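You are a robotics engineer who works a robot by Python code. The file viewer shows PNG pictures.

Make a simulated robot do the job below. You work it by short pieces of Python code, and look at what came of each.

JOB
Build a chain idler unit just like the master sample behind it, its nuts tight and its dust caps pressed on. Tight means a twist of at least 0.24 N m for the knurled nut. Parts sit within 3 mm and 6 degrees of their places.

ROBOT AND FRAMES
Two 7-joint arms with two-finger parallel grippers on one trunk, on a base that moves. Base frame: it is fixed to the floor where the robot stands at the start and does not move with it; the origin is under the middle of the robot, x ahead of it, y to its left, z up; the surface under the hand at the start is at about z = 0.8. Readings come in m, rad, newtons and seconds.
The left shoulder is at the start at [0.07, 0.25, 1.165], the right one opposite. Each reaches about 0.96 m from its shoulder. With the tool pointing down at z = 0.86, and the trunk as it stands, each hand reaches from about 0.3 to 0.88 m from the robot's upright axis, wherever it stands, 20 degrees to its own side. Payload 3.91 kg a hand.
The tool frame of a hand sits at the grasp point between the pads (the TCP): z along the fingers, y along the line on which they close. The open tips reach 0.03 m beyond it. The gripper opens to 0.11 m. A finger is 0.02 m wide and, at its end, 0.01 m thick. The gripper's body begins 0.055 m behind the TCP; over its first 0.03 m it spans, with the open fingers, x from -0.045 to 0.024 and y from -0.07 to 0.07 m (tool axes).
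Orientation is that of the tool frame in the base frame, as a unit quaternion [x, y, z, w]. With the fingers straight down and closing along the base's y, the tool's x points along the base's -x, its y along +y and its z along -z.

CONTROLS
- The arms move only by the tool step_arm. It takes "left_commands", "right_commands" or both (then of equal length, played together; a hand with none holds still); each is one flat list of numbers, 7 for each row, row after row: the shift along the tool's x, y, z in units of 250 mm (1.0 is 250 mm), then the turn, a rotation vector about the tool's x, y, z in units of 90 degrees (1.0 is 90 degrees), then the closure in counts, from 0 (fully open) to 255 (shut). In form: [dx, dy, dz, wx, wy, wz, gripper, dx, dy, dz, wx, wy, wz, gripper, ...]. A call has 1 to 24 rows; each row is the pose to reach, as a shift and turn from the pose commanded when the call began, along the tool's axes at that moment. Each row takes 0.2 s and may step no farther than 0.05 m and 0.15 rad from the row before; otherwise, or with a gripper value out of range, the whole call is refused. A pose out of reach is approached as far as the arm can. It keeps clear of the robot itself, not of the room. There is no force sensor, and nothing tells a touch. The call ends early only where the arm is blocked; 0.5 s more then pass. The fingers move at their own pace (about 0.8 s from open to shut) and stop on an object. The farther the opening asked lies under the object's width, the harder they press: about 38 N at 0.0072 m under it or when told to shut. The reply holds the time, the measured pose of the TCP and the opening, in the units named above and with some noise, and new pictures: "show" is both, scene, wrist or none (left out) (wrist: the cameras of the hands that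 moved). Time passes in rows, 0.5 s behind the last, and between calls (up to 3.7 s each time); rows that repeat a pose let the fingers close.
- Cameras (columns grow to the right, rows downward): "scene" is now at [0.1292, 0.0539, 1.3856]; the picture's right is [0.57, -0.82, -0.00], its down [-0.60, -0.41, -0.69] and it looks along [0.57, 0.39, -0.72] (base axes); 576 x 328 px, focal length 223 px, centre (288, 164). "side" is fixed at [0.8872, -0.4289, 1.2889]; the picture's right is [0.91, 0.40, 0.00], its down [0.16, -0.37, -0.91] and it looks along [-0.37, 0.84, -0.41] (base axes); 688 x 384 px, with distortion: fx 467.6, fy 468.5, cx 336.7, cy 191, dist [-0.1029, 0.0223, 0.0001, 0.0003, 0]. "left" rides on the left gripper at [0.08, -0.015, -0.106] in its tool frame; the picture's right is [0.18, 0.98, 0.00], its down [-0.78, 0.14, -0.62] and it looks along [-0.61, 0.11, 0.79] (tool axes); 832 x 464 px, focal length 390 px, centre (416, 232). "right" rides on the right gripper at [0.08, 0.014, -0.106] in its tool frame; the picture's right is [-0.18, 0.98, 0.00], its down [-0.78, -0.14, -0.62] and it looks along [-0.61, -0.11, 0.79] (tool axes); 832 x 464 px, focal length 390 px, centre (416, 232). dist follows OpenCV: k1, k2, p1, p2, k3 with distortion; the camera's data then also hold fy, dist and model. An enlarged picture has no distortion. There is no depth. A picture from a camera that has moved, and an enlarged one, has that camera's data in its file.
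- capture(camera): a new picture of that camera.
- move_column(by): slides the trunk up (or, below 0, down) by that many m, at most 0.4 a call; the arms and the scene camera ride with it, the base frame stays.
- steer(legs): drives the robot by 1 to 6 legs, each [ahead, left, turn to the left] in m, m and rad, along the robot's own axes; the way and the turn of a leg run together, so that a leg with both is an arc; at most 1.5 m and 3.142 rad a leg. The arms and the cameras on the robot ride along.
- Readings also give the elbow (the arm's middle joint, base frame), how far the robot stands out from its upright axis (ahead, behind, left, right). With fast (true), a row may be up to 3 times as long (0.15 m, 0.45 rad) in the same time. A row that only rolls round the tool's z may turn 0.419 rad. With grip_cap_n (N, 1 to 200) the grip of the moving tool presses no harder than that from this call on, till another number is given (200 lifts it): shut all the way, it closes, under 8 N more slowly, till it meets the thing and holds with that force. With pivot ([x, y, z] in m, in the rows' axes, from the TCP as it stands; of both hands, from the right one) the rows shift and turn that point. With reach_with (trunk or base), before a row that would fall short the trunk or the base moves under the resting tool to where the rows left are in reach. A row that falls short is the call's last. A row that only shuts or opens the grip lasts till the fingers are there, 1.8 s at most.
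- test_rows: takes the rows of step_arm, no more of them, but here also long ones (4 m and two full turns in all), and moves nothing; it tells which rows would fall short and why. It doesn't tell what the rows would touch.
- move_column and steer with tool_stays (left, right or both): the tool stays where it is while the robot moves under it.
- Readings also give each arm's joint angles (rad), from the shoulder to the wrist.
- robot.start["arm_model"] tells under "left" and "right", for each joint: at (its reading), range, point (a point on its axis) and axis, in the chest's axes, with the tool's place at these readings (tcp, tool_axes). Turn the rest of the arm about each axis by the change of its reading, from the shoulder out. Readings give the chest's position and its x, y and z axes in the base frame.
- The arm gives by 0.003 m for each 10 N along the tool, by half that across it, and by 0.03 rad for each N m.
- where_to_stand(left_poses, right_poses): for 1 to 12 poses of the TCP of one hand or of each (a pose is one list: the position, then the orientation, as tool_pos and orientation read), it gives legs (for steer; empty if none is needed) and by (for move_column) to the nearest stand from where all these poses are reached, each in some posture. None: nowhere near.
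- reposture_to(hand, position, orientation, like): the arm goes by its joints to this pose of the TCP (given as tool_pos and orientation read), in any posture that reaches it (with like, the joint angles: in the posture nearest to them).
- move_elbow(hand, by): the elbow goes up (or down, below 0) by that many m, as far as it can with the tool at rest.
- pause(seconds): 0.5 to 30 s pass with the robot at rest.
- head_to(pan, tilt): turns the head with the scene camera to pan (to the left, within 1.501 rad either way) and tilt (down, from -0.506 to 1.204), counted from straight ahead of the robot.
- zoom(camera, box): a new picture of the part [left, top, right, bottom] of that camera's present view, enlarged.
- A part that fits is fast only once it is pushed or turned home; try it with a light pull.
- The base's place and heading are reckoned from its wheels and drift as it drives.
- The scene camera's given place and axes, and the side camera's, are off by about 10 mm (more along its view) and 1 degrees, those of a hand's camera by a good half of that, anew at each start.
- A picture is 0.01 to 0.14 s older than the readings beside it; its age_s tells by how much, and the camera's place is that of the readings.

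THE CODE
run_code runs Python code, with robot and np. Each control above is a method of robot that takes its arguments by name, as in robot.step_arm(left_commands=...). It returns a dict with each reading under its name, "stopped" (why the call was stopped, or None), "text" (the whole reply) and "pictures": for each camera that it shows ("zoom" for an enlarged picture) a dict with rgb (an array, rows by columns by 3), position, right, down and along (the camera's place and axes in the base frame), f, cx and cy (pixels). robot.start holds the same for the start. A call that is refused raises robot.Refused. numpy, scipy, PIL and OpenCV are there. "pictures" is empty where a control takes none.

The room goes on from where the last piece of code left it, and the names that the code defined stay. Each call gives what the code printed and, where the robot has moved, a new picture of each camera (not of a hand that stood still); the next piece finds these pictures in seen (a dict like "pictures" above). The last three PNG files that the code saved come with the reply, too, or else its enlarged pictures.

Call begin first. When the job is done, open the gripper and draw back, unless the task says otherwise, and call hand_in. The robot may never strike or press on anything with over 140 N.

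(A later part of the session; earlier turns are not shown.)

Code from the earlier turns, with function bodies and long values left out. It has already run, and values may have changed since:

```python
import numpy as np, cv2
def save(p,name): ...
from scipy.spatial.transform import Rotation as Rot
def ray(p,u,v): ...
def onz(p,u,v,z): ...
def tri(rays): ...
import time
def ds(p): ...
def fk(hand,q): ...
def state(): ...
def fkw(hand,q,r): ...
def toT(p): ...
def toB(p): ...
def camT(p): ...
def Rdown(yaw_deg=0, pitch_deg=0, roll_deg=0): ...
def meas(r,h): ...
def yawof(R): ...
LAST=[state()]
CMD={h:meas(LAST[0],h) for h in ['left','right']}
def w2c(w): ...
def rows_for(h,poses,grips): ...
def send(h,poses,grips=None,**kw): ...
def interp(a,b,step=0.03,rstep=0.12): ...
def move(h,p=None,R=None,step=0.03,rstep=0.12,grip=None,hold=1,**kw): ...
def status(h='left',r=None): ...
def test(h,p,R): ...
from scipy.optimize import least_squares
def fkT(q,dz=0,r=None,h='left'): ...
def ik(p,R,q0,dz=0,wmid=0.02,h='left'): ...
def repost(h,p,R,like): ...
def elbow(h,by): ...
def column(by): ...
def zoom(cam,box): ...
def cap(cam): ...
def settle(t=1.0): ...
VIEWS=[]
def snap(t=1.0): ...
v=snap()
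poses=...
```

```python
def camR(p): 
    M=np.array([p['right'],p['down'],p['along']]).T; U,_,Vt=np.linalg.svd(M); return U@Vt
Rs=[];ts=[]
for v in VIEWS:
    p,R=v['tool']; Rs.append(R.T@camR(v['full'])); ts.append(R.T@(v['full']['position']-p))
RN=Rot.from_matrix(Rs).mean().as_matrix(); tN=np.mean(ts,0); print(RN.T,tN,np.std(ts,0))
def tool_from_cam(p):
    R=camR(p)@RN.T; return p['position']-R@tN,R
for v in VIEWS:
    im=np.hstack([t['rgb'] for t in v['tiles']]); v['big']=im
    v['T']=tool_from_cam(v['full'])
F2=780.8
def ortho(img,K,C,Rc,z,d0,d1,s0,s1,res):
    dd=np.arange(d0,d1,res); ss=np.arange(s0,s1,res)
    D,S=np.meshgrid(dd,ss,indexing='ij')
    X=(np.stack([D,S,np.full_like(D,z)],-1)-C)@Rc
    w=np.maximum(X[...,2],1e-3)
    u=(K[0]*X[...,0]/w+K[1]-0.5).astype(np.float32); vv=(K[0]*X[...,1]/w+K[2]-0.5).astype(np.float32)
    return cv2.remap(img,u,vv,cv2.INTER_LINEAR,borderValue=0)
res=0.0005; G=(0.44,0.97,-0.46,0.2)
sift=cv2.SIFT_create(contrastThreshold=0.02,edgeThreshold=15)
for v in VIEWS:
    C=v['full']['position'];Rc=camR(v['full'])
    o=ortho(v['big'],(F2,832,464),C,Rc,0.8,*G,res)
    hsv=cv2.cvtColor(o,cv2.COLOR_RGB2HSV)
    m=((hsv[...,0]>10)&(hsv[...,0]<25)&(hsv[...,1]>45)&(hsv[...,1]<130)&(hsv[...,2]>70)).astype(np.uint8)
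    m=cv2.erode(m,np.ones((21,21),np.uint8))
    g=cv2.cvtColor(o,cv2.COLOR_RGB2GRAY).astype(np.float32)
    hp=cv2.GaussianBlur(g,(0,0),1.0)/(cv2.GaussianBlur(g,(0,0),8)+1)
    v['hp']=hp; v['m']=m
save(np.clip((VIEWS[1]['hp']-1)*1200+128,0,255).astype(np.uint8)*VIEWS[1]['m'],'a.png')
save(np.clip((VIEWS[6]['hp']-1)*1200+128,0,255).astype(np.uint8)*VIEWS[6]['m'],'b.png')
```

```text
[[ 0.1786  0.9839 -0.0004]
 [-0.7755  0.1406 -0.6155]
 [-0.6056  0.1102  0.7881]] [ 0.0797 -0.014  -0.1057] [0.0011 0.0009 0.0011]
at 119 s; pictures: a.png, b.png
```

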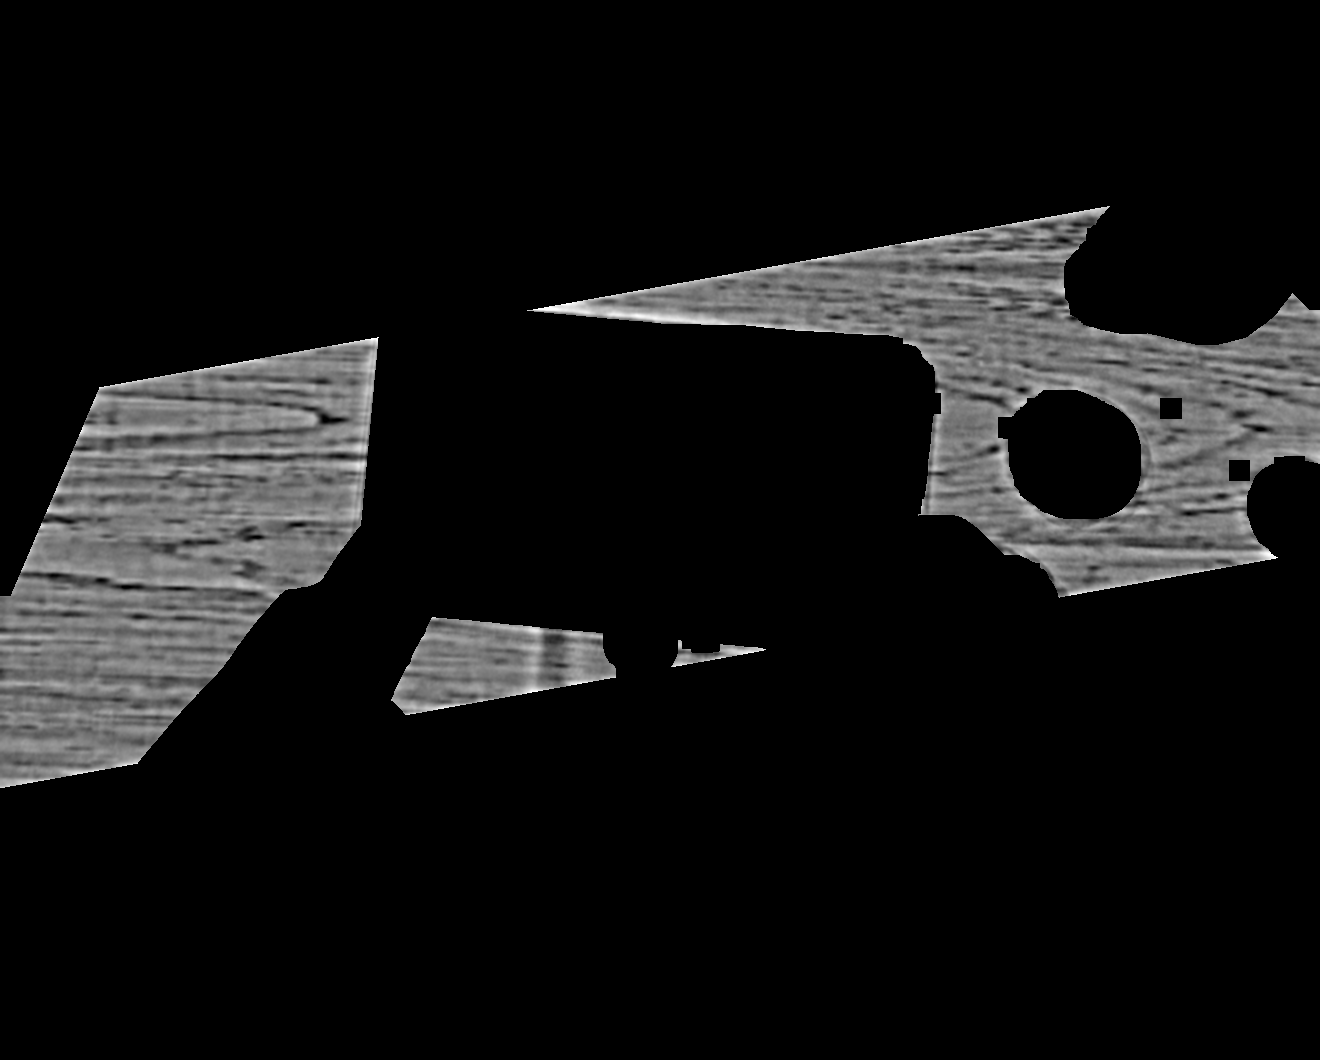

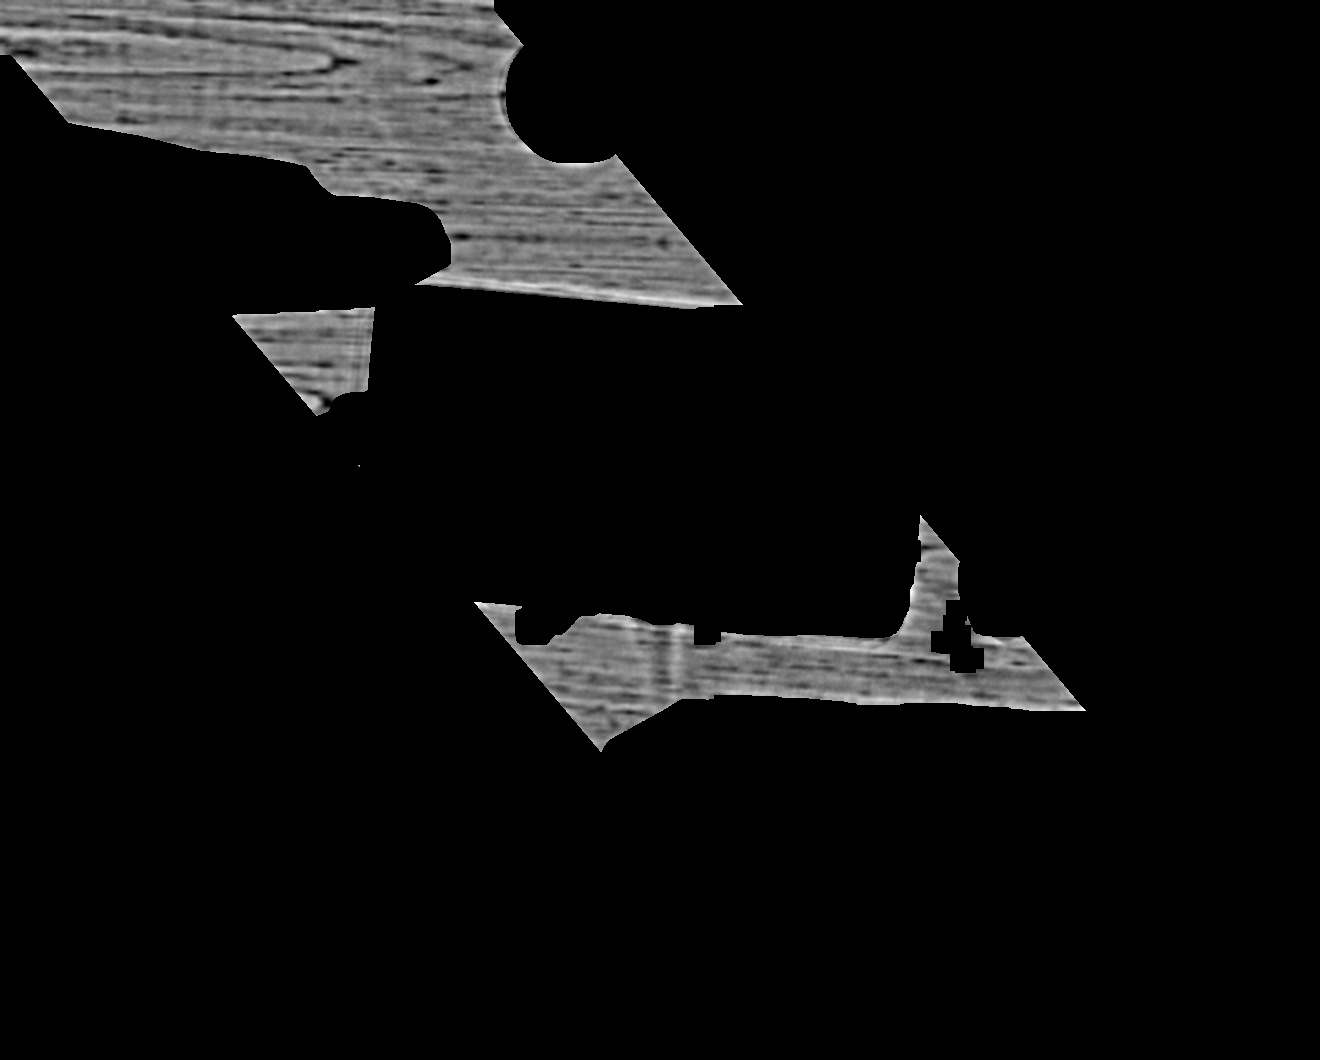

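```python
def subpix(r,i,j):
    if 0<i<r.shape[0]-1 and 0<j<r.shape[1]-1:
        gx=(r[i,j+1]-r[i,j-1])/2; gy=(r[i+1,j]-r[i-1,j])/2
        H=np.array([[r[i+1,j]-2*r[i,j]+r[i-1,j],(r[i+1,j+1]-r[i+1,j-1]-r[i-1,j+1]+r[i-1,j-1])/4],[0,r[i,j+1]-2*r[i,j]+r[i,j-1]]]);H[1,0]=H[0,1]
        ev=np.linalg.eigvalsh(-H)
        if ev[0]>0.004:
            d=-np.linalg.solve(H,[gy,gx])
            if np.abs(d).max()<1.2: return d
    return None
def matchall(VS,W=26,hp=22,thr=0.72,stride=36):
    M=[]
    for v in VS: v['ok']=cv2.erode(v['m'],np.ones((2*hp+1,2*hp+1),np.uint8),borderValue=0)
    for a,va in enumerate(VS):
        for b in range(a+1,len(VS)):
            vb=VS[b]; both=va['ok']&vb['m']
            for i in range(hp+W,both.shape[0]-hp-W-1,stride):
                for j in range(hp+W,both.shape[1]-hp-W-1,stride):
                    if not both[i,j]: continue
                    r=cv2.matchTemplate(vb['hp'][i-hp-W:i+hp+W+1,j-hp-W:j+hp+W+1],va['hp'][i-hp:i+hp+1,j-hp:j+hp+1],cv2.TM_CCOEFF_NORMED)
                    k=np.unravel_index(np.argmax(r),r.shape)
                    if r[k]<thr or not vb['ok'][i+k[0]-W,j+k[1]-W]: continue
                    d=subpix(r,*k)
                    if d is None: continue
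                    Xa=np.array([G[0]+i*res,G[2]+j*res,va['oz']]); Xb=Xa+np.array([k[0]-W+d[0],k[1]-W+d[1],0])*res
                    da=(Xa-va['oC'])@va['oR']; db=(Xb-vb['oC'])@vb['oR']
                    M.append((a,b,da/da[2],db/db[2]))
    return M
for v in VIEWS: v['oC']=v['full']['position']; v['oR']=camR(v['full']); v['oz']=0.8
t0=time.time(); M=matchall(VIEWS); print(len(M),time.time()-t0)
def fit(M,src,x0=None):
    A=np.array([m[0] for m in M]);B=np.array([m[1] for m in M]);DA=np.array([m[2] for m in M]);DB=np.array([m[3] for m in M])
    P=np.array([v[src][0] for v in VIEWS]);R=np.array([v[src][1] for v in VIEWS])
    def f(x):
        Rc=R@(RN@Rot.from_rotvec(x[:3]).as_matrix()); C=P+R@(tN+x[3:6])
        def g(I,D):
            d=np.einsum('nij,nj->ni',Rc[I],D); return (C[I]+d*((x[6]-C[I,2])/d[:,2])[:,None])[:,:2]
        return ((g(A,DA)-g(B,DB))*1000).ravel()
    s=least_squares(f,[0,0,0,0,0,0,0.8],loss='soft_l1',f_scale=0.5,x_scale=0.01)
    e=np.linalg.norm(s.fun.reshape(-1,2),axis=1); print(src,'rot deg',np.degrees(s.x[:3]),'t',s.x[3:6]*1000,'z',s.x[6],'med',np.median(e),'90%',np.percentile(e,90)); return s.x
for src in ['T','tool','cmd']: fit(M,src)
```

```text
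4693 2.5400023460388184
T rot deg [-0.1094  0.6259 -0.5734] t [ 3.5041  3.6406 -5.3593] z 0.8004022247596955 med 1.3240409452689037 90% 2.6695522371053486
tool rot deg [ 0.0978  0.5534 -0.4989] t [ 2.0734  4.0587 -3.8316] z 0.8000786022268029 med 0.989812885646788 90% 1.7616884426494777
cmd rot deg [-0.3862  0.5054 -0.5017] t [ 5.3204  3.2235 -3.8812] z 0.8006752523758266 med 1.5285638906766237 90% 2.8295918726579457
at 119 s; pictures: none, as the robot has not moved
```

```python
x1=fit(M,'tool')
RC=RN@Rot.from_rotvec(x1[:3]).as_matrix(); tC=tN+x1[3:6]
def prep(v,C,Rc,z=0.8):
    o=ortho(v['big'],(F2,832,464),C,Rc,z,*G,res)
    hsv=cv2.cvtColor(o,cv2.COLOR_RGB2HSV)
    m=((hsv[...,0]>10)&(hsv[...,0]<25)&(hsv[...,1]>45)&(hsv[...,1]<140)&(hsv[...,2]>60)).astype(np.uint8)
    v['m']=cv2.erode(m,np.ones((15,15),np.uint8))
    g=cv2.cvtColor(o,cv2.COLOR_RGB2GRAY).astype(np.float32)
    v['hp']=cv2.GaussianBlur(g,(0,0),1.0)/(cv2.GaussianBlur(g,(0,0),6)+1); v['oC']=C; v['oR']=Rc; v['oz']=z
for v in VIEWS:
    p,R=v['tool']; prep(v,p+R@tC,R@RC)
M=matchall(VIEWS,W=12,hp=20,stride=28); print(len(M))
from scipy.sparse import lil_matrix
def fitfree(M,VS,sp=1.0,sr=0.002):
    n=len(VS)
    A=np.array([m[0] for m in M]);B=np.array([m[1] for m in M]);DA=np.array([m[2] for m in M]);DB=np.array([m[3] for m in M])
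    P=np.array([v['tool'][0] for v in VS]);R=np.array([v['T'][1] for v in VS])
    def f(x):
        y=x[7:].reshape(n,6); Rt=Rot.from_rotvec(y[:,3:]).as_matrix()@R
        Rc=Rt@(RN@Rot.from_rotvec(x[:3]).as_matrix()); C=P+y[:,:3]+Rt@(tN+x[3:6])
        def g(I,D):
            d=np.einsum('nij,nj->ni',Rc[I],D); return (C[I]+d*((x[6]-C[I,2])/d[:,2])[:,None])[:,:2]
        e=(g(A,DA)-g(B,DB))*1000/0.3
        nn=np.linalg.norm(e,axis=1,keepdims=True); e=e*np.sqrt(np.log1p(nn**2)/(nn**2+1e-9))
        return np.r_[e.ravel()*0.5,(y[:,:3]*1000/sp).ravel(),(y[:,3:]/sr).ravel()]
    s=least_squares(f,np.r_[x1,np.zeros(6*n)],x_scale=0.002,max_nfev=25)
    return s
t0=time.time(); s=fitfree(M,VIEWS); print(time.time()-t0)
e=np.linalg.norm(s.fun[:2*len(M)].reshape(-1,2),axis=1)*0.6; print(np.median(e),np.degrees(s.x[:3]),s.x[3:6]*1000,s.x[6])
y=s.x[7:].reshape(-1,6)
for i,v in enumerate(VIEWS):
    pt=v['tool'][0]+y[i,:3]; Rt=Rot.from_rotvec(y[i,3:]).as_matrix()@v['T'][1]
    print(i,sum((m[0]==i or m[1]==i) for m in M),*[((pt-v[k][0])*1000).round(1) for k in ['tool','T','cmd']],'|',*[(Rot.from_matrix(Rt@v[k][1].T).as_rotvec()*1000).round(1) for k in ['tool','T','cmd']])
```

```text
tool rot deg [ 0.0978  0.5534 -0.4989] t [ 2.0734  4.0587 -3.8316] z 0.8000786022268029 med 0.989812885646788 90% 1.7616884426494777
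10938
21.4803683757782
0.07912569982785529 [-0.1039  0.5821 -0.5783] [ 2.651   3.6773 -3.3236] 0.8012260947854807
0 951 [ 0.5 -0.7 -0.6] [-0.2 -1.1 -0.9] [-0.9 -0.2  0.6] | [ 0.4 -3.4 -0.1] [ 0.8 -0.1  0.2] [ 2.3  2.3 -4.7]
1 837 [-0.6 -0.5  0.4] [-1.5  0.1  0.3] [-1.8  0.1  0.9] | [-1.8  0.6  1.2] [ 0.5 -2.   0.8] [-0.3 -1.7 -1. ]
2 1412 [ 0.1  0.1 -0.4] [-0.2 -1.5 -1. ] [-1.2  0.3 -0.2] | [-1.8  0.6  1.1] [-0.4 -0.1 -0.2] [-0.3 -1.8 -1.1]
3 1161 [-0.2  0.1  0.7] [-0.7  1.5 -2. ] [-0.5 -0.5 -0.2] | [-2.9  0.4 -2. ] [-0.9  0.1  0.7] [2.9 4.6 0.9]
4 708 [ 0.4  0.2 -0.4] [-2.6 -0.8  0.3] [-1.  -0.8  0.4] | [-1.3 -0.4 -1.4] [-0.2 -0.4  0. ] [ 3.7 -3.  -2.7]
5 786 [-1.  -0.3  0.4] [ 0.2 -0.4  0. ] [-0.6 -1.8 -0. ] | [ 1.5 -1.8  0.6] [-1.   0.7  1.7] [ 1.5 -1.8  2.2]
6 642 [-0.1  0.4  0.5] [ 1.1 -0.2 -0.5] [ 0.9 -0.1  0.1] | [ 1.8 -0.7  0.4] [ 0.9 -0.6  0.8] [ 1.7  2.1 -1.1]
7 755 [ 0.2 -0.3 -1. ] [-1.3 -1.5 -0.2] [ 0.1 -1.  -0.1] | [-0.6  2.1  1.2] [-0.1 -0.7 -0.8] [ 2.6 -3.  -2.4]
8 1594 [ 0.3  0.1 -1. ] [-0.  -0.5  1. ] [ 0.3 -0.8 -0.3] | [ 0.4 -1.5  1.1] [-0.3  1.6  0.4] [3.9 1.3 5.5]
9 1647 [-0.2 -1.1  0. ] [ 0.6  0.4 -0.8] [ 1.2 -0.5 -0.8] | [ 0.4 -1.2  3.1] [ 0.6 -0.7 -2.4] [4.7 0.3 0.6]
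10 1019 [ 0.3  0.5 -0.9] [-0.9 -0.6 -0.6] [-0.4 -0.4  0.9] | [-1.1  1.6  0.3] [-0.  -0.4 -1.6] [ 4.9  2.7 -1.1]
11 1392 [0.1 0.4 0.1] [-0.1 -0.9  0.5] [-0.1  1.2  0. ] | [-1.  -0.5 -1.4] [-0.9 -1.   2.2] [ 2.5  1.4 -3. ]
12 746 [-0.3 -0.9  0.5] [-0.2 -0.2  0.7] [ 0.5  1.1 -0.3] | [ 1.6 -0.3  0.2] [ 0.   0.7 -0.7] [ 1.6 -2.8 -0.9]
13 1495 [-0.9 -0.5 -0.6] [-0.3 -0.2  0.2] [ 0.5 -0.1 -0.2] | [ 0.3 -0.1 -2.6] [-0.8  1.1 -0.8] [ 4.8 -0.6  1.4]
14 939 [-0.1  0.3  0.1] [-1.2  1.2  0. ] [-0.7 -0.9 -0.4] | [ 0.1 -0.6 -1. ] [0.5 0.6 0.6] [ 3.2  1.1 -2.8]
15 1692 [-0.2  1.   1. ] [ 0.2  0.4 -0.8] [ 0.7 -0.5  0.2] | [-1.2  0.5  0.3] [ 0.2  0.9 -0.5] [-0.3 -2.5  3.7]
16 1092 [ 0.4  0.5 -0.1] [ 0.2 -0.5 -0.8] [ 0.2 -1.4  0.7] | [0.3 0.4 1.9] [ 0.1 -0.2 -0.5] [ 2.1 -0.9  0.6]
17 1089 [1.2 0.1 0.9] [-0.  -0.2  0.8] [ 0.5 -0.3  1.3] | [ 1.  -0.7 -1. ] [ 0.2  0.2 -0.4] [-0.5  1.7  0.6]
18 806 [0.1 0.6 0.6] [0.1 0.5 1.8] [0.9 0.1 0.9] | [ 1.8 -1.2 -2.5] [-0.8 -0.6 -0.5] [-2.2  4.9  2.6]
19 1113 [-0.  -0.  -0.2] [ 0.8 -0.8  0.8] [ 0.2 -0.3 -0.5] | [-1. -1. -0.] [0.4 0.2 1. ] [-0.7  1.  -0.7]
at 119 s; pictures: none, as the robot has not moved
```

```python
RC=RN@Rot.from_rotvec(s.x[:3]).as_matrix(); tC=tN+s.x[3:6]; ZT=s.x[6]
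for i,v in enumerate(VIEWS):
    Rt=Rot.from_rotvec(y[i,3:]).as_matrix()@v['T'][1]; v['C']=v['tool'][0]+y[i,:3]+Rt@tC; v['Rc']=Rt@RC
move('left',[0.50,-0.08,1.02],Rdown(0))
poses=[([0.52,0.0,1.02],-10,0),([0.60,0.03,1.03],-10,0),([0.68,0.05,1.04],-10,0),([0.58,0.12,1.02],-10,0),([0.66,0.2,1.03],-10,0),([0.74,0.3,1.04],-10,0),([0.83,0.38,1.04],-10,0),([0.74,0.40,1.02],-10,0),([0.64,0.36,1.02],-10,0)]
for p,y_,pt in poses:
    move('left',p,Rdown(y_,pt)); snap(); status()
save(VIEWS[-3]['full'],'a.png')
```

```text
left pos [ 0.5205 -0.0009  1.0209] yaw -9.9 err mm [ 0.53 -0.9   0.9 ] deg [-0.07  0.14  0.09] w 0.1101 elb [0.591 0.361 1.265] q [ 1.45  0.94 -1.76  2.44  1.3  -1.44  1.65]
left pos [0.5992 0.0296 1.0324] yaw -9.9 err mm [-0.77 -0.4   2.4 ] deg [-0.07  0.14  0.09] w 0.1101 elb [0.566 0.397 1.278] q [ 1.49  1.05 -1.72  2.27  1.4  -1.43  1.36]
left pos [0.6808 0.0503 1.0402] yaw -9.9 err mm [0.75 0.3  0.2 ] deg [-0.07  0.14  0.09] w 0.1101 elb [0.56  0.399 1.286] q [ 1.51  1.06 -1.7   2.05  1.46 -1.43  1.13]
left pos [0.5812 0.121  1.019 ] yaw -9.9 err mm [ 1.21  1.04 -1.  ] deg [-0.07  0.14  0.09] w 0.1101 elb [0.478 0.471 1.28 ] q [ 1.42  1.34 -1.72  2.35  1.33 -1.39  1.18]
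left pos [0.6597 0.1985 1.0295] yaw -9.8 err mm [-0.28 -1.49 -0.5 ] deg [-0.07  0.14  0.2 ] w 0.1101 elb [0.441 0.495 1.292] q [ 1.43  1.44 -1.66  2.12  1.44 -1.39  0.82]
left pos [0.7391 0.2994 1.0404] yaw -9.8 err mm [-0.88 -0.58  0.4 ] deg [-0.07  0.14  0.2 ] w 0.1101 elb [0.43  0.5   1.296] q [ 1.42  1.48 -1.59  1.8   1.52 -1.4   0.46]
left pos [0.8298 0.3799 1.0382] yaw -9.8 err mm [-0.25 -0.09 -1.8 ] deg [-0.07  0.14  0.2 ] w 0.1101 elb [0.471 0.477 1.284] q [ 1.4   1.35 -1.54  1.37  1.56 -1.42  0.14]
left pos [0.7406 0.4003 1.0198] yaw -9.7 err mm [ 0.56  0.34 -0.2 ] deg [0.04 0.11 0.32] w 0.1101 elb [0.396 0.514 1.295] q [ 1.32  1.57 -1.55  1.64  1.56 -1.34  0.2 ]
left pos [0.6386 0.3599 1.0204] yaw -9.8 err mm [-1.4  -0.14  0.4 ] deg [-0.07  0.14  0.2 ] w 0.1101 elb [0.325 0.531 1.318] q [ 1.28  1.76 -1.57  2.01  1.5  -1.29  0.39]
at 143 s; pictures: scene, left, side, a.png
```

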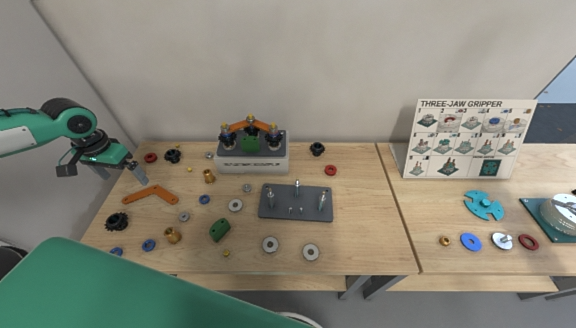

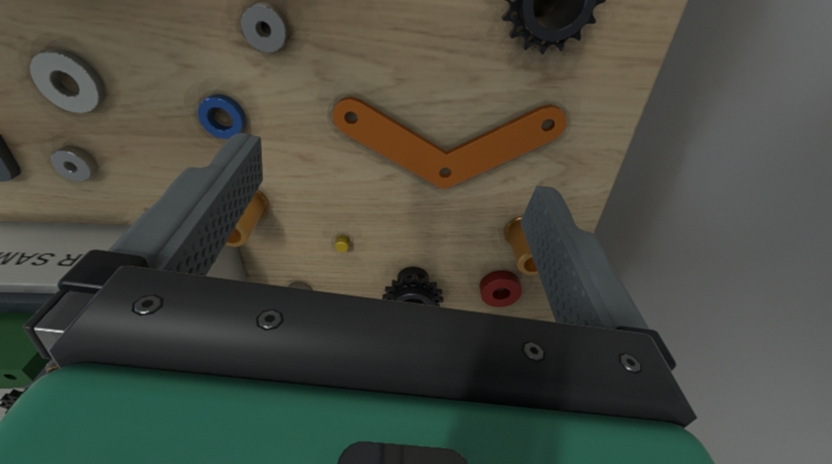

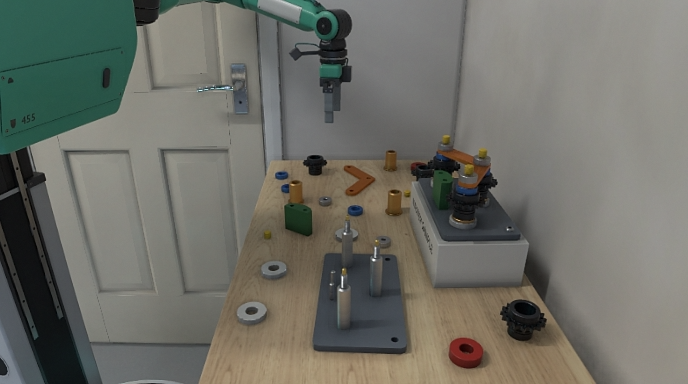

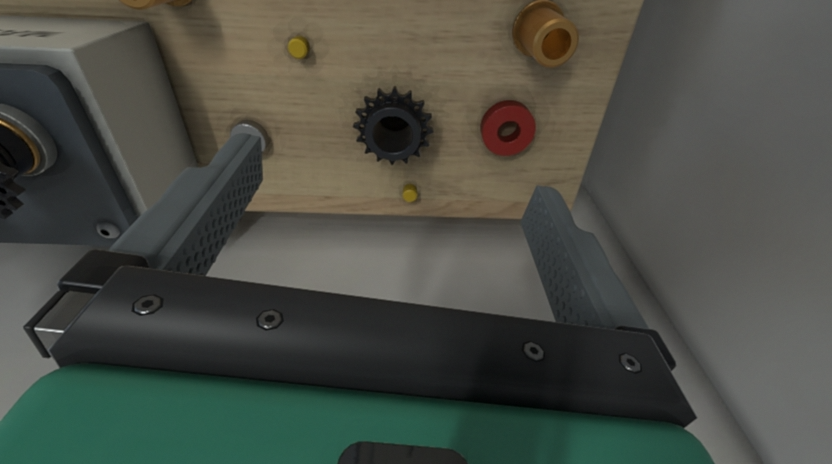

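```python
poses=[([0.56,0.38,1.02],-10,0),([0.52,0.30,1.02],-20,0),([0.54,0.2,1.02],-20,0),([0.56,0.28,1.02],-70,0),([0.60,0.15,1.02],-70,0)]
for p,y_,pt in poses:
    move('left',p,Rdown(y_,pt)); snap(); status()
move('left',[0.70,0.12,1.06],Rdown(-10,-10))
move('left',[0.71,0.12,1.03],Rdown(-10,-30)); v=snap(); status()
save(v['full'],'a.png')
```

```text
left pos [0.5598 0.3792 1.0211] yaw -9.8 err mm [-0.25 -0.83  1.1 ] deg [-0.07  0.14  0.2 ] w 0.1101 elb [0.247 0.535 1.337] q [ 1.26  1.97 -1.63  2.17  1.48 -1.22  0.35]
left pos [0.52   0.2984 1.0191] yaw -20.1 err mm [-0.02 -1.56 -0.9 ] deg [-0.11  0.04 -0.05] w 0.1101 elb [0.261 0.536 1.336] q [ 1.21  1.93 -1.6   2.4   1.38 -1.23  0.45]
left pos [0.5401 0.1983 1.02  ] yaw -20.1 err mm [ 0.13 -1.69  0.  ] deg [-0.   -0.   -0.05] w 0.1101 elb [0.377 0.52  1.292] q [ 1.2   1.63 -1.53  2.46  1.32 -1.34  0.81]
left pos [0.5601 0.2801 1.0199] yaw -69.6 err mm [ 0.08  0.07 -0.1 ] deg [-0.16  0.01  0.42] w 0.1101 elb [0.309 0.531 1.32 ] q [ 1.28  1.79 -1.63  2.32  1.38 -1.28 -0.36]
left pos [0.6019 0.149  1.0208] yaw -70.2 err mm [ 1.94 -0.99  0.8 ] deg [ 0.01  0.16 -0.19] w 0.1101 elb [0.455 0.485 1.277] q [ 1.28  1.4  -1.55  2.3   1.35 -1.4  -0.01]
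left pos [0.71   0.1177 1.0314] yaw -9.8 err mm [-0.02 -2.3   1.4 ] deg [0.1  0.02 0.3 ] w 0.1101 elb [0.477 0.476 1.26 ] q [ 1.16  1.33 -1.46  2.25  0.83 -1.18  1.2 ]
at 161 s; pictures: scene, left, side, a.png
```

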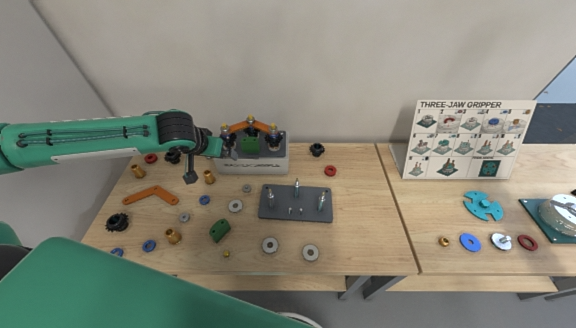

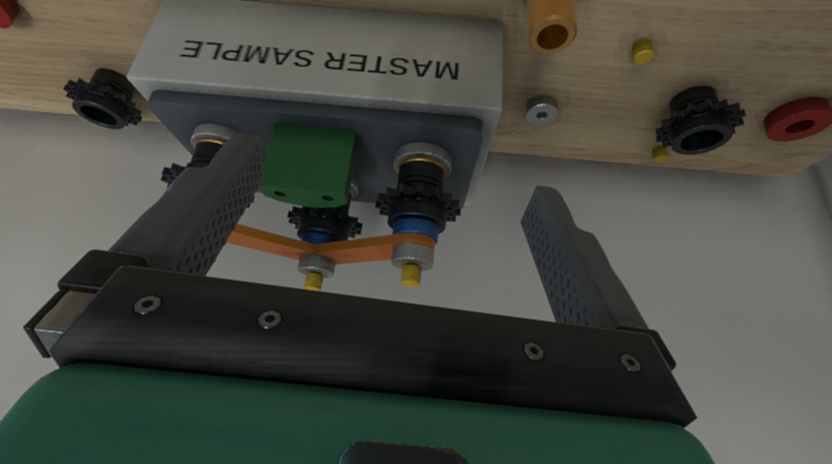

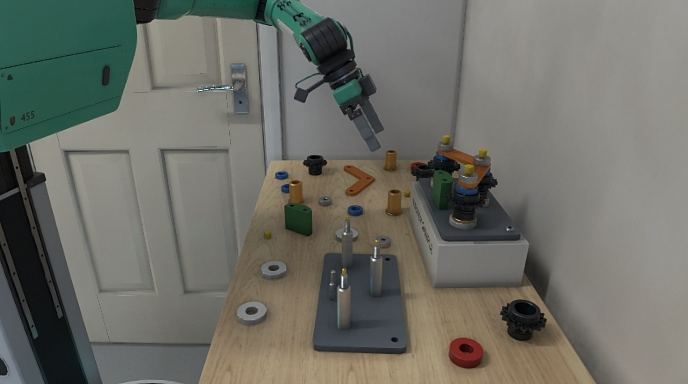

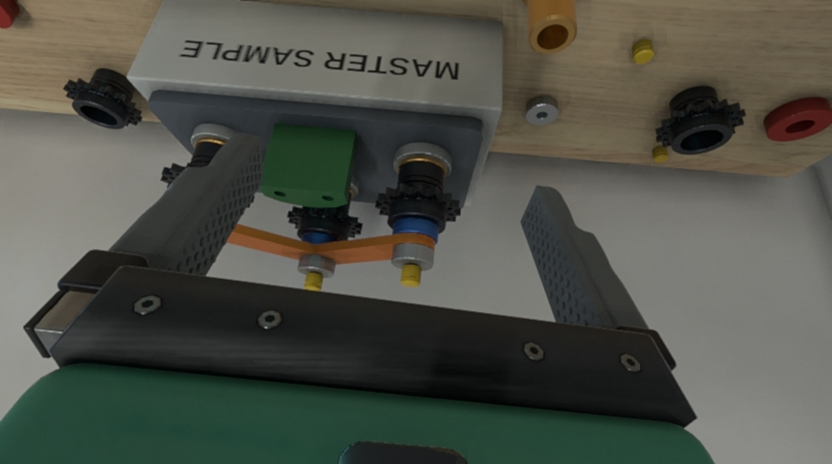

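```python
def up(p): return np.ascontiguousarray((p['rgb'] if isinstance(p,dict) else p)[::-1,::-1])
def bright(im,g=0.7): return (255*(im/255.)**g).astype(np.uint8)
z1=zoom('left',[240,120,520,300]); VIEWS[-1]['extra']=[z1]; save(bright(up(z1)),'a.png')
move('left',[0.72,0.06,1.04],Rdown(-10,-35)); v=snap(); status()
z2=zoom('left',[240,100,560,280]); v['extra']=[z2]; save(bright(up(z2)),'b.png')
move('left',[0.73,-0.03,1.04],Rdown(15,-35)); v=snap(); status()
z3=zoom('left',[240,100,560,280]); v['extra']=[z3]; save(bright(up(z3)),'c.png')
```

```text
left pos [0.7207 0.0598 1.04  ] yaw -10.0 err mm [ 0.74 -0.25  0.  ] deg [0.1  0.08 0.03] w 0.1101 elb [0.52  0.438 1.243] q [ 1.25  1.19 -1.52  2.25  0.73 -1.27  1.33]
left pos [ 0.7295 -0.03    1.0384] yaw 14.8 err mm [-0.52  0.02 -1.6 ] deg [ 0.08  0.12 -0.16] w 0.1101 elb [0.607 0.313 1.2  ] q [ 1.24  0.79 -1.46  2.09  0.71 -1.73  1.79]
at 166 s; pictures: scene, left, side, a.png, b.png, c.png
```

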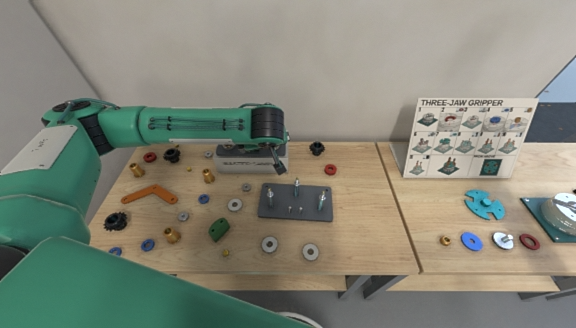

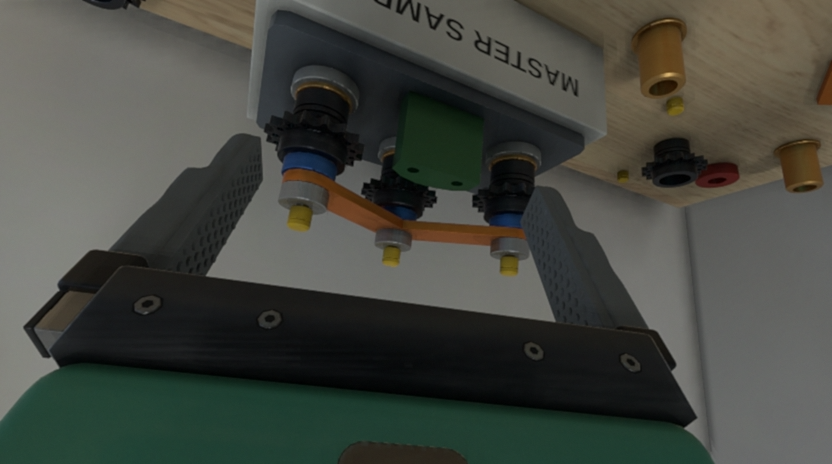

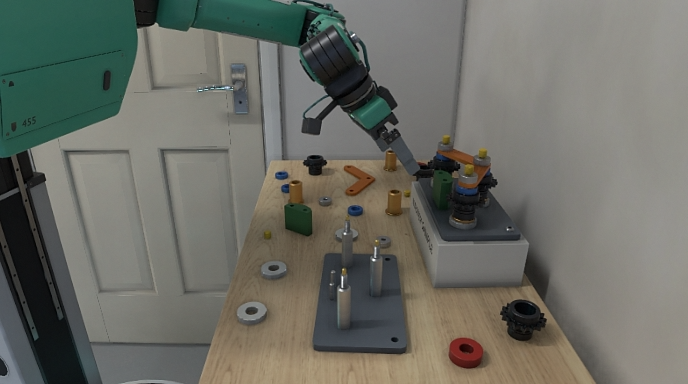

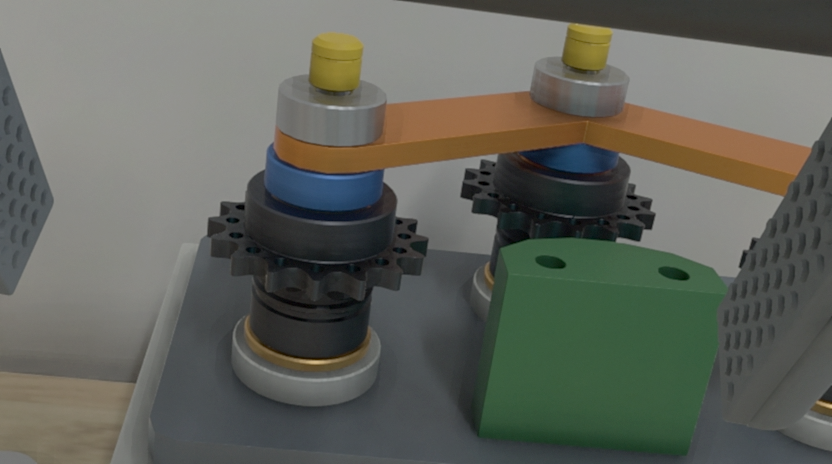

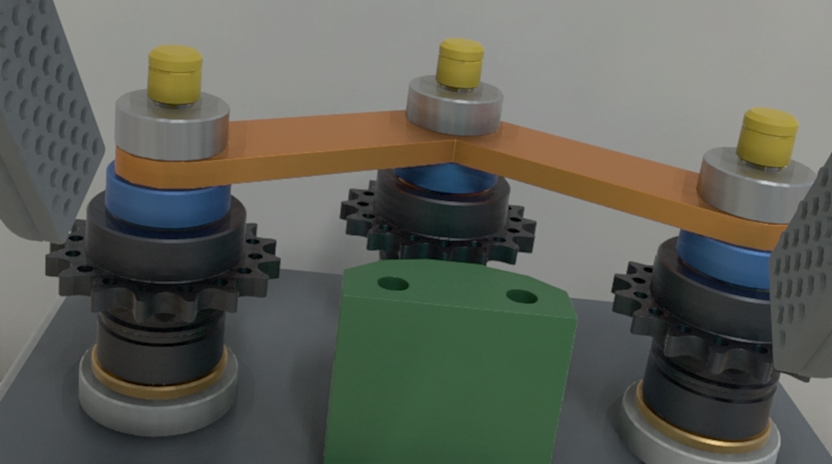

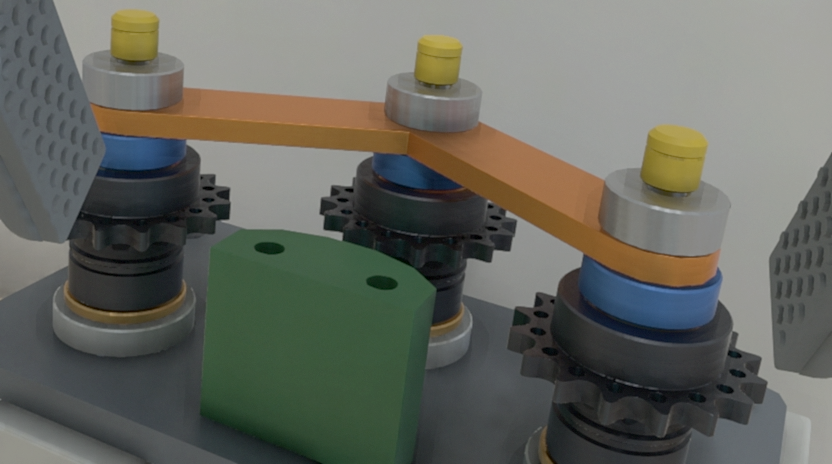

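```python
move('left',[0.66,-0.06,1.06],Rdown(-10,0))
def skew(v): 
    S=np.zeros(v.shape[:-1]+(3,3)); S[...,0,1]=-v[...,2];S[...,0,2]=v[...,1];S[...,1,0]=v[...,2];S[...,1,2]=-v[...,0];S[...,2,0]=-v[...,1];S[...,2,1]=v[...,0]; return S
def gp(C,Rc,D,z):
    d=np.einsum('nij,nj->ni',Rc,D); lam=(z-C[:,2])/d[:,2]; X=C+d*lam[:,None]
    Pm=np.tile(np.eye(3),(len(d),1,1)); Pm[:,:,2]-=d/d[:,2:3]
    J=np.concatenate([Pm,-Pm@skew(d*lam[:,None])],2)[:,:2]
    return X[:,:2],J,(d/d[:,2:3])[:,:2]
def prior(v):
    R=Rot.from_matrix([v['T'][1],v['T'][1],v['T'][1],v['tool'][1]]).mean().as_matrix()
    pc=v['full']['position']-R@tN
    return 0.68*v['tool'][0]+0.32*pc,R
def BA(VS,M,its=8):
    global RC,tC,ZT
    n=len(VS);A=np.array([m[0] for m in M]);B=np.array([m[1] for m in M]);DA=np.array([m[2] for m in M]);DB=np.array([m[3] for m in M])
    import scipy.sparse as sp
    PR=[prior(v) for v in VS]
    for it in range(its):
        C=np.array([v['C'] for v in VS]);Rc=np.array([v['Rc'] for v in VS])
        Xa,Ja,za=gp(C[A],Rc[A],DA,ZT);Xb,Jb,zb=gp(C[B],Rc[B],DB,ZT)
        e=Xa-Xb; nn=np.linalg.norm(e,axis=1); c=max(0.0002,0.002*0.5**it); w=np.sqrt(1/(1+(nn/c)**2))/0.0005
        N=len(M); rows=np.repeat(np.arange(2*N).reshape(N,2,1),13,2)
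        cols=np.concatenate([A[:,None]*6+np.arange(6),B[:,None]*6+np.arange(6),np.full((N,1),6*n+6)],1)[:,None,:].repeat(2,1)
        vals=np.concatenate([Ja,-Jb,(za-zb)[:,:,None]],2)*w[:,None,None]
        J=sp.csr_matrix((vals.ravel(),(rows.ravel(),cols.ravel())),shape=(2*N,6*n+7))
        H=(J.T@J).toarray(); g=J.T@(e*w[:,None]).ravel()
        for i,(p,R) in enumerate(PR):
            Rt=Rc[i]@RC.T; r_=np.r_[(C[i]-Rt@tC-p)/0.0005,Rot.from_matrix(Rt@R.T).as_rotvec()/0.001]
            Jp=np.zeros((6,6*n+7)); S=skew(Rt@tC)
            Jp[:3,6*i:6*i+3]=np.eye(3);Jp[:3,6*i+3:6*i+6]=S;Jp[:3,6*n:6*n+3]=-Rt;Jp[:3,6*n+3:6*n+6]=-S@Rt
            Jp[3:,6*i+3:6*i+6]=np.eye(3);Jp[3:,6*n+3:6*n+6]=-Rt
            Jp[:3]/=0.0005;Jp[3:]/=0.001; H+=Jp.T@Jp; g+=Jp.T@r_
        dx=-np.linalg.solve(H,g)
        for i,v in enumerate(VS): v['C']=v['C']+dx[6*i:6*i+3]; v['Rc']=Rot.from_rotvec(dx[6*i+3:6*i+6]).as_matrix()@v['Rc']
        tC=tC+dx[6*n:6*n+3]; RC=Rot.from_rotvec(dx[6*n+3:6*n+6]).as_matrix()@RC; ZT+=dx[-1]
    print('med',np.median(nn)*1000,'tC',tC*1000,'rot',np.degrees(Rot.from_matrix(RN.T@RC).as_rotvec()),'ZT',ZT,'sd',np.sqrt(np.diag(np.linalg.inv(H))[-7:])*1000)
    print('resid',np.std([v['C']-v['Rc']@RC.T@tC-p for v,(p,R) in zip(VS,PR)],0)*1000)
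G=(0.44,0.99,-0.46,0.56)
def initview(v):
    v['big']=np.hstack([t['rgb'] for t in v['tiles']]); v['T']=tool_from_cam(v['full'])
    p,R=prior(v); v['C']=p+R@tC; v['Rc']=R@RC
for v in VIEWS:
    if 'C' not in v: initview(v)
    prep(v,v['C'],v['Rc'],ZT)
t0=time.time(); M=matchall(VIEWS,W=12,hp=20,stride=28); print(len(M),time.time()-t0); BA(VIEWS,M)
print([sum((m[0]==i or m[1]==i) for m in M) for i in range(len(VIEWS))])
```

```text
24775 73.68973731994629
med 0.091460590693333 tC [  83.026   -10.2682 -110.2611] rot [-0.0976  0.6154 -0.6138] ZT 0.8003594084723328 sd [0.1369 0.1384 0.435  0.1855 0.2044 0.3945 0.4517]
resid [0.3207 0.363  0.4075]
[1924, 1319, 1846, 1404, 902, 1090, 723, 877, 1752, 1777, 1325, 1565, 856, 2034, 1478, 1923, 2834, 1244, 929, 1278, 2270, 1655, 1581, 1641, 1536, 1341, 446, 1122, 1391, 777, 1164, 1588, 1223, 1208, 515, 295, 717]
at 168 s; pictures: scene, left, side
```

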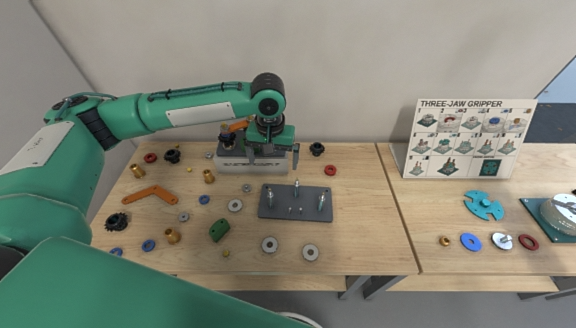

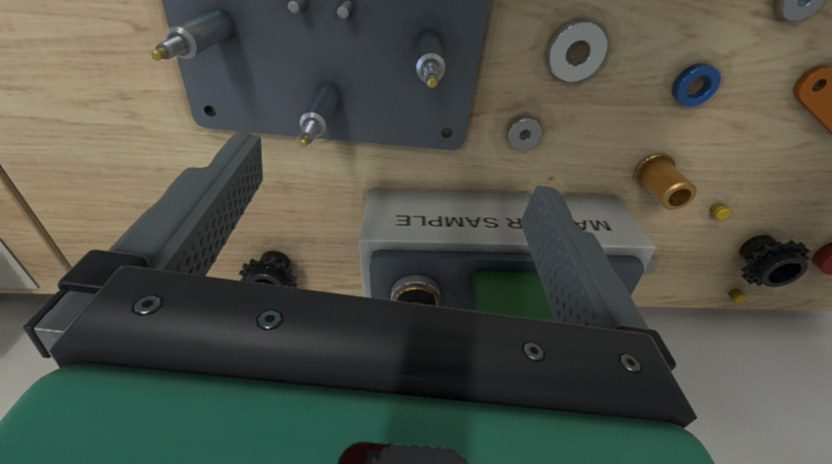

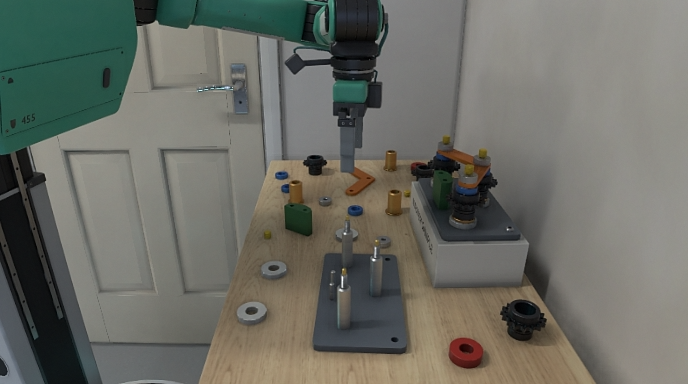

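```python
acc=0;wsum=0;best=None
dd=np.arange(G[0],G[1],res); ss=np.arange(G[2],G[3],res); Dg,Sg=np.meshgrid(dd,ss,indexing='ij')
gm=np.full((464,1664),255,np.uint8)
cv2.fillPoly(gm,[np.array([[280,464],[360,330],[480,255],[530,265],[535,370],[480,464]]),np.array([[1030,464],[1070,360],[1125,365],[1210,464]])],0)
for v in VIEWS:
    prep(v,v['C'],v['Rc'],ZT)
    dist2=(Dg-v['C'][0])**2+(Sg-v['C'][1])**2+(ZT-v['C'][2])**2
    w=cv2.GaussianBlur(cv2.erode(v['m'],np.ones((9,9),np.uint8)).astype(np.float32),(0,0),2)*(0.1/dist2)**3
    acc=acc+w*v['hp']; wsum=wsum+w
    o=ortho(v['big'],(F2,832,464),v['C'],v['Rc'],ZT+0.005,*G,res); mm=ortho(gm,(F2,832,464),v['C'],v['Rc'],ZT+0.005,*G,res)
    sc_=(mm>250)/((Dg-v['C'][0])**2+(Sg-v['C'][1])**2+0.01)
    if best is None: best=sc_; col=o.copy()
    else:
        k=sc_>best; col[k]=o[k]; best=np.maximum(best,sc_)
MAP=np.where(wsum>1e-4,acc/(wsum+1e-12),1).astype(np.float32); MAPM=(wsum>1e-2).astype(np.uint8)
im=np.ascontiguousarray(bright(col,0.8)[::-1,::-1])
for d_ in np.arange(0.45,0.99,0.05):
    yy=int(im.shape[0]-1-(d_-G[0])/res); cv2.line(im,(0,yy),(25,yy),(255,0,0),2); cv2.putText(im,'%.2f'%d_,(28,yy+6),0,0.7,(255,0,0),2)
for s_ in np.arange(-0.45,0.56,0.05):
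    xx=int(im.shape[1]-1-(s_-G[2])/res); cv2.line(im,(xx,0),(xx,25),(255,0,0),2); cv2.putText(im,'%.2f'%s_,(xx-25,48),0,0.7,(255,0,0),2)
print(im.shape); save(cv2.resize(im,None,fx=0.75,fy=0.75,interpolation=cv2.INTER_AREA),'a.png')
```

```text
(1100, 2040, 3)
at 168 s; pictures: a.png
```

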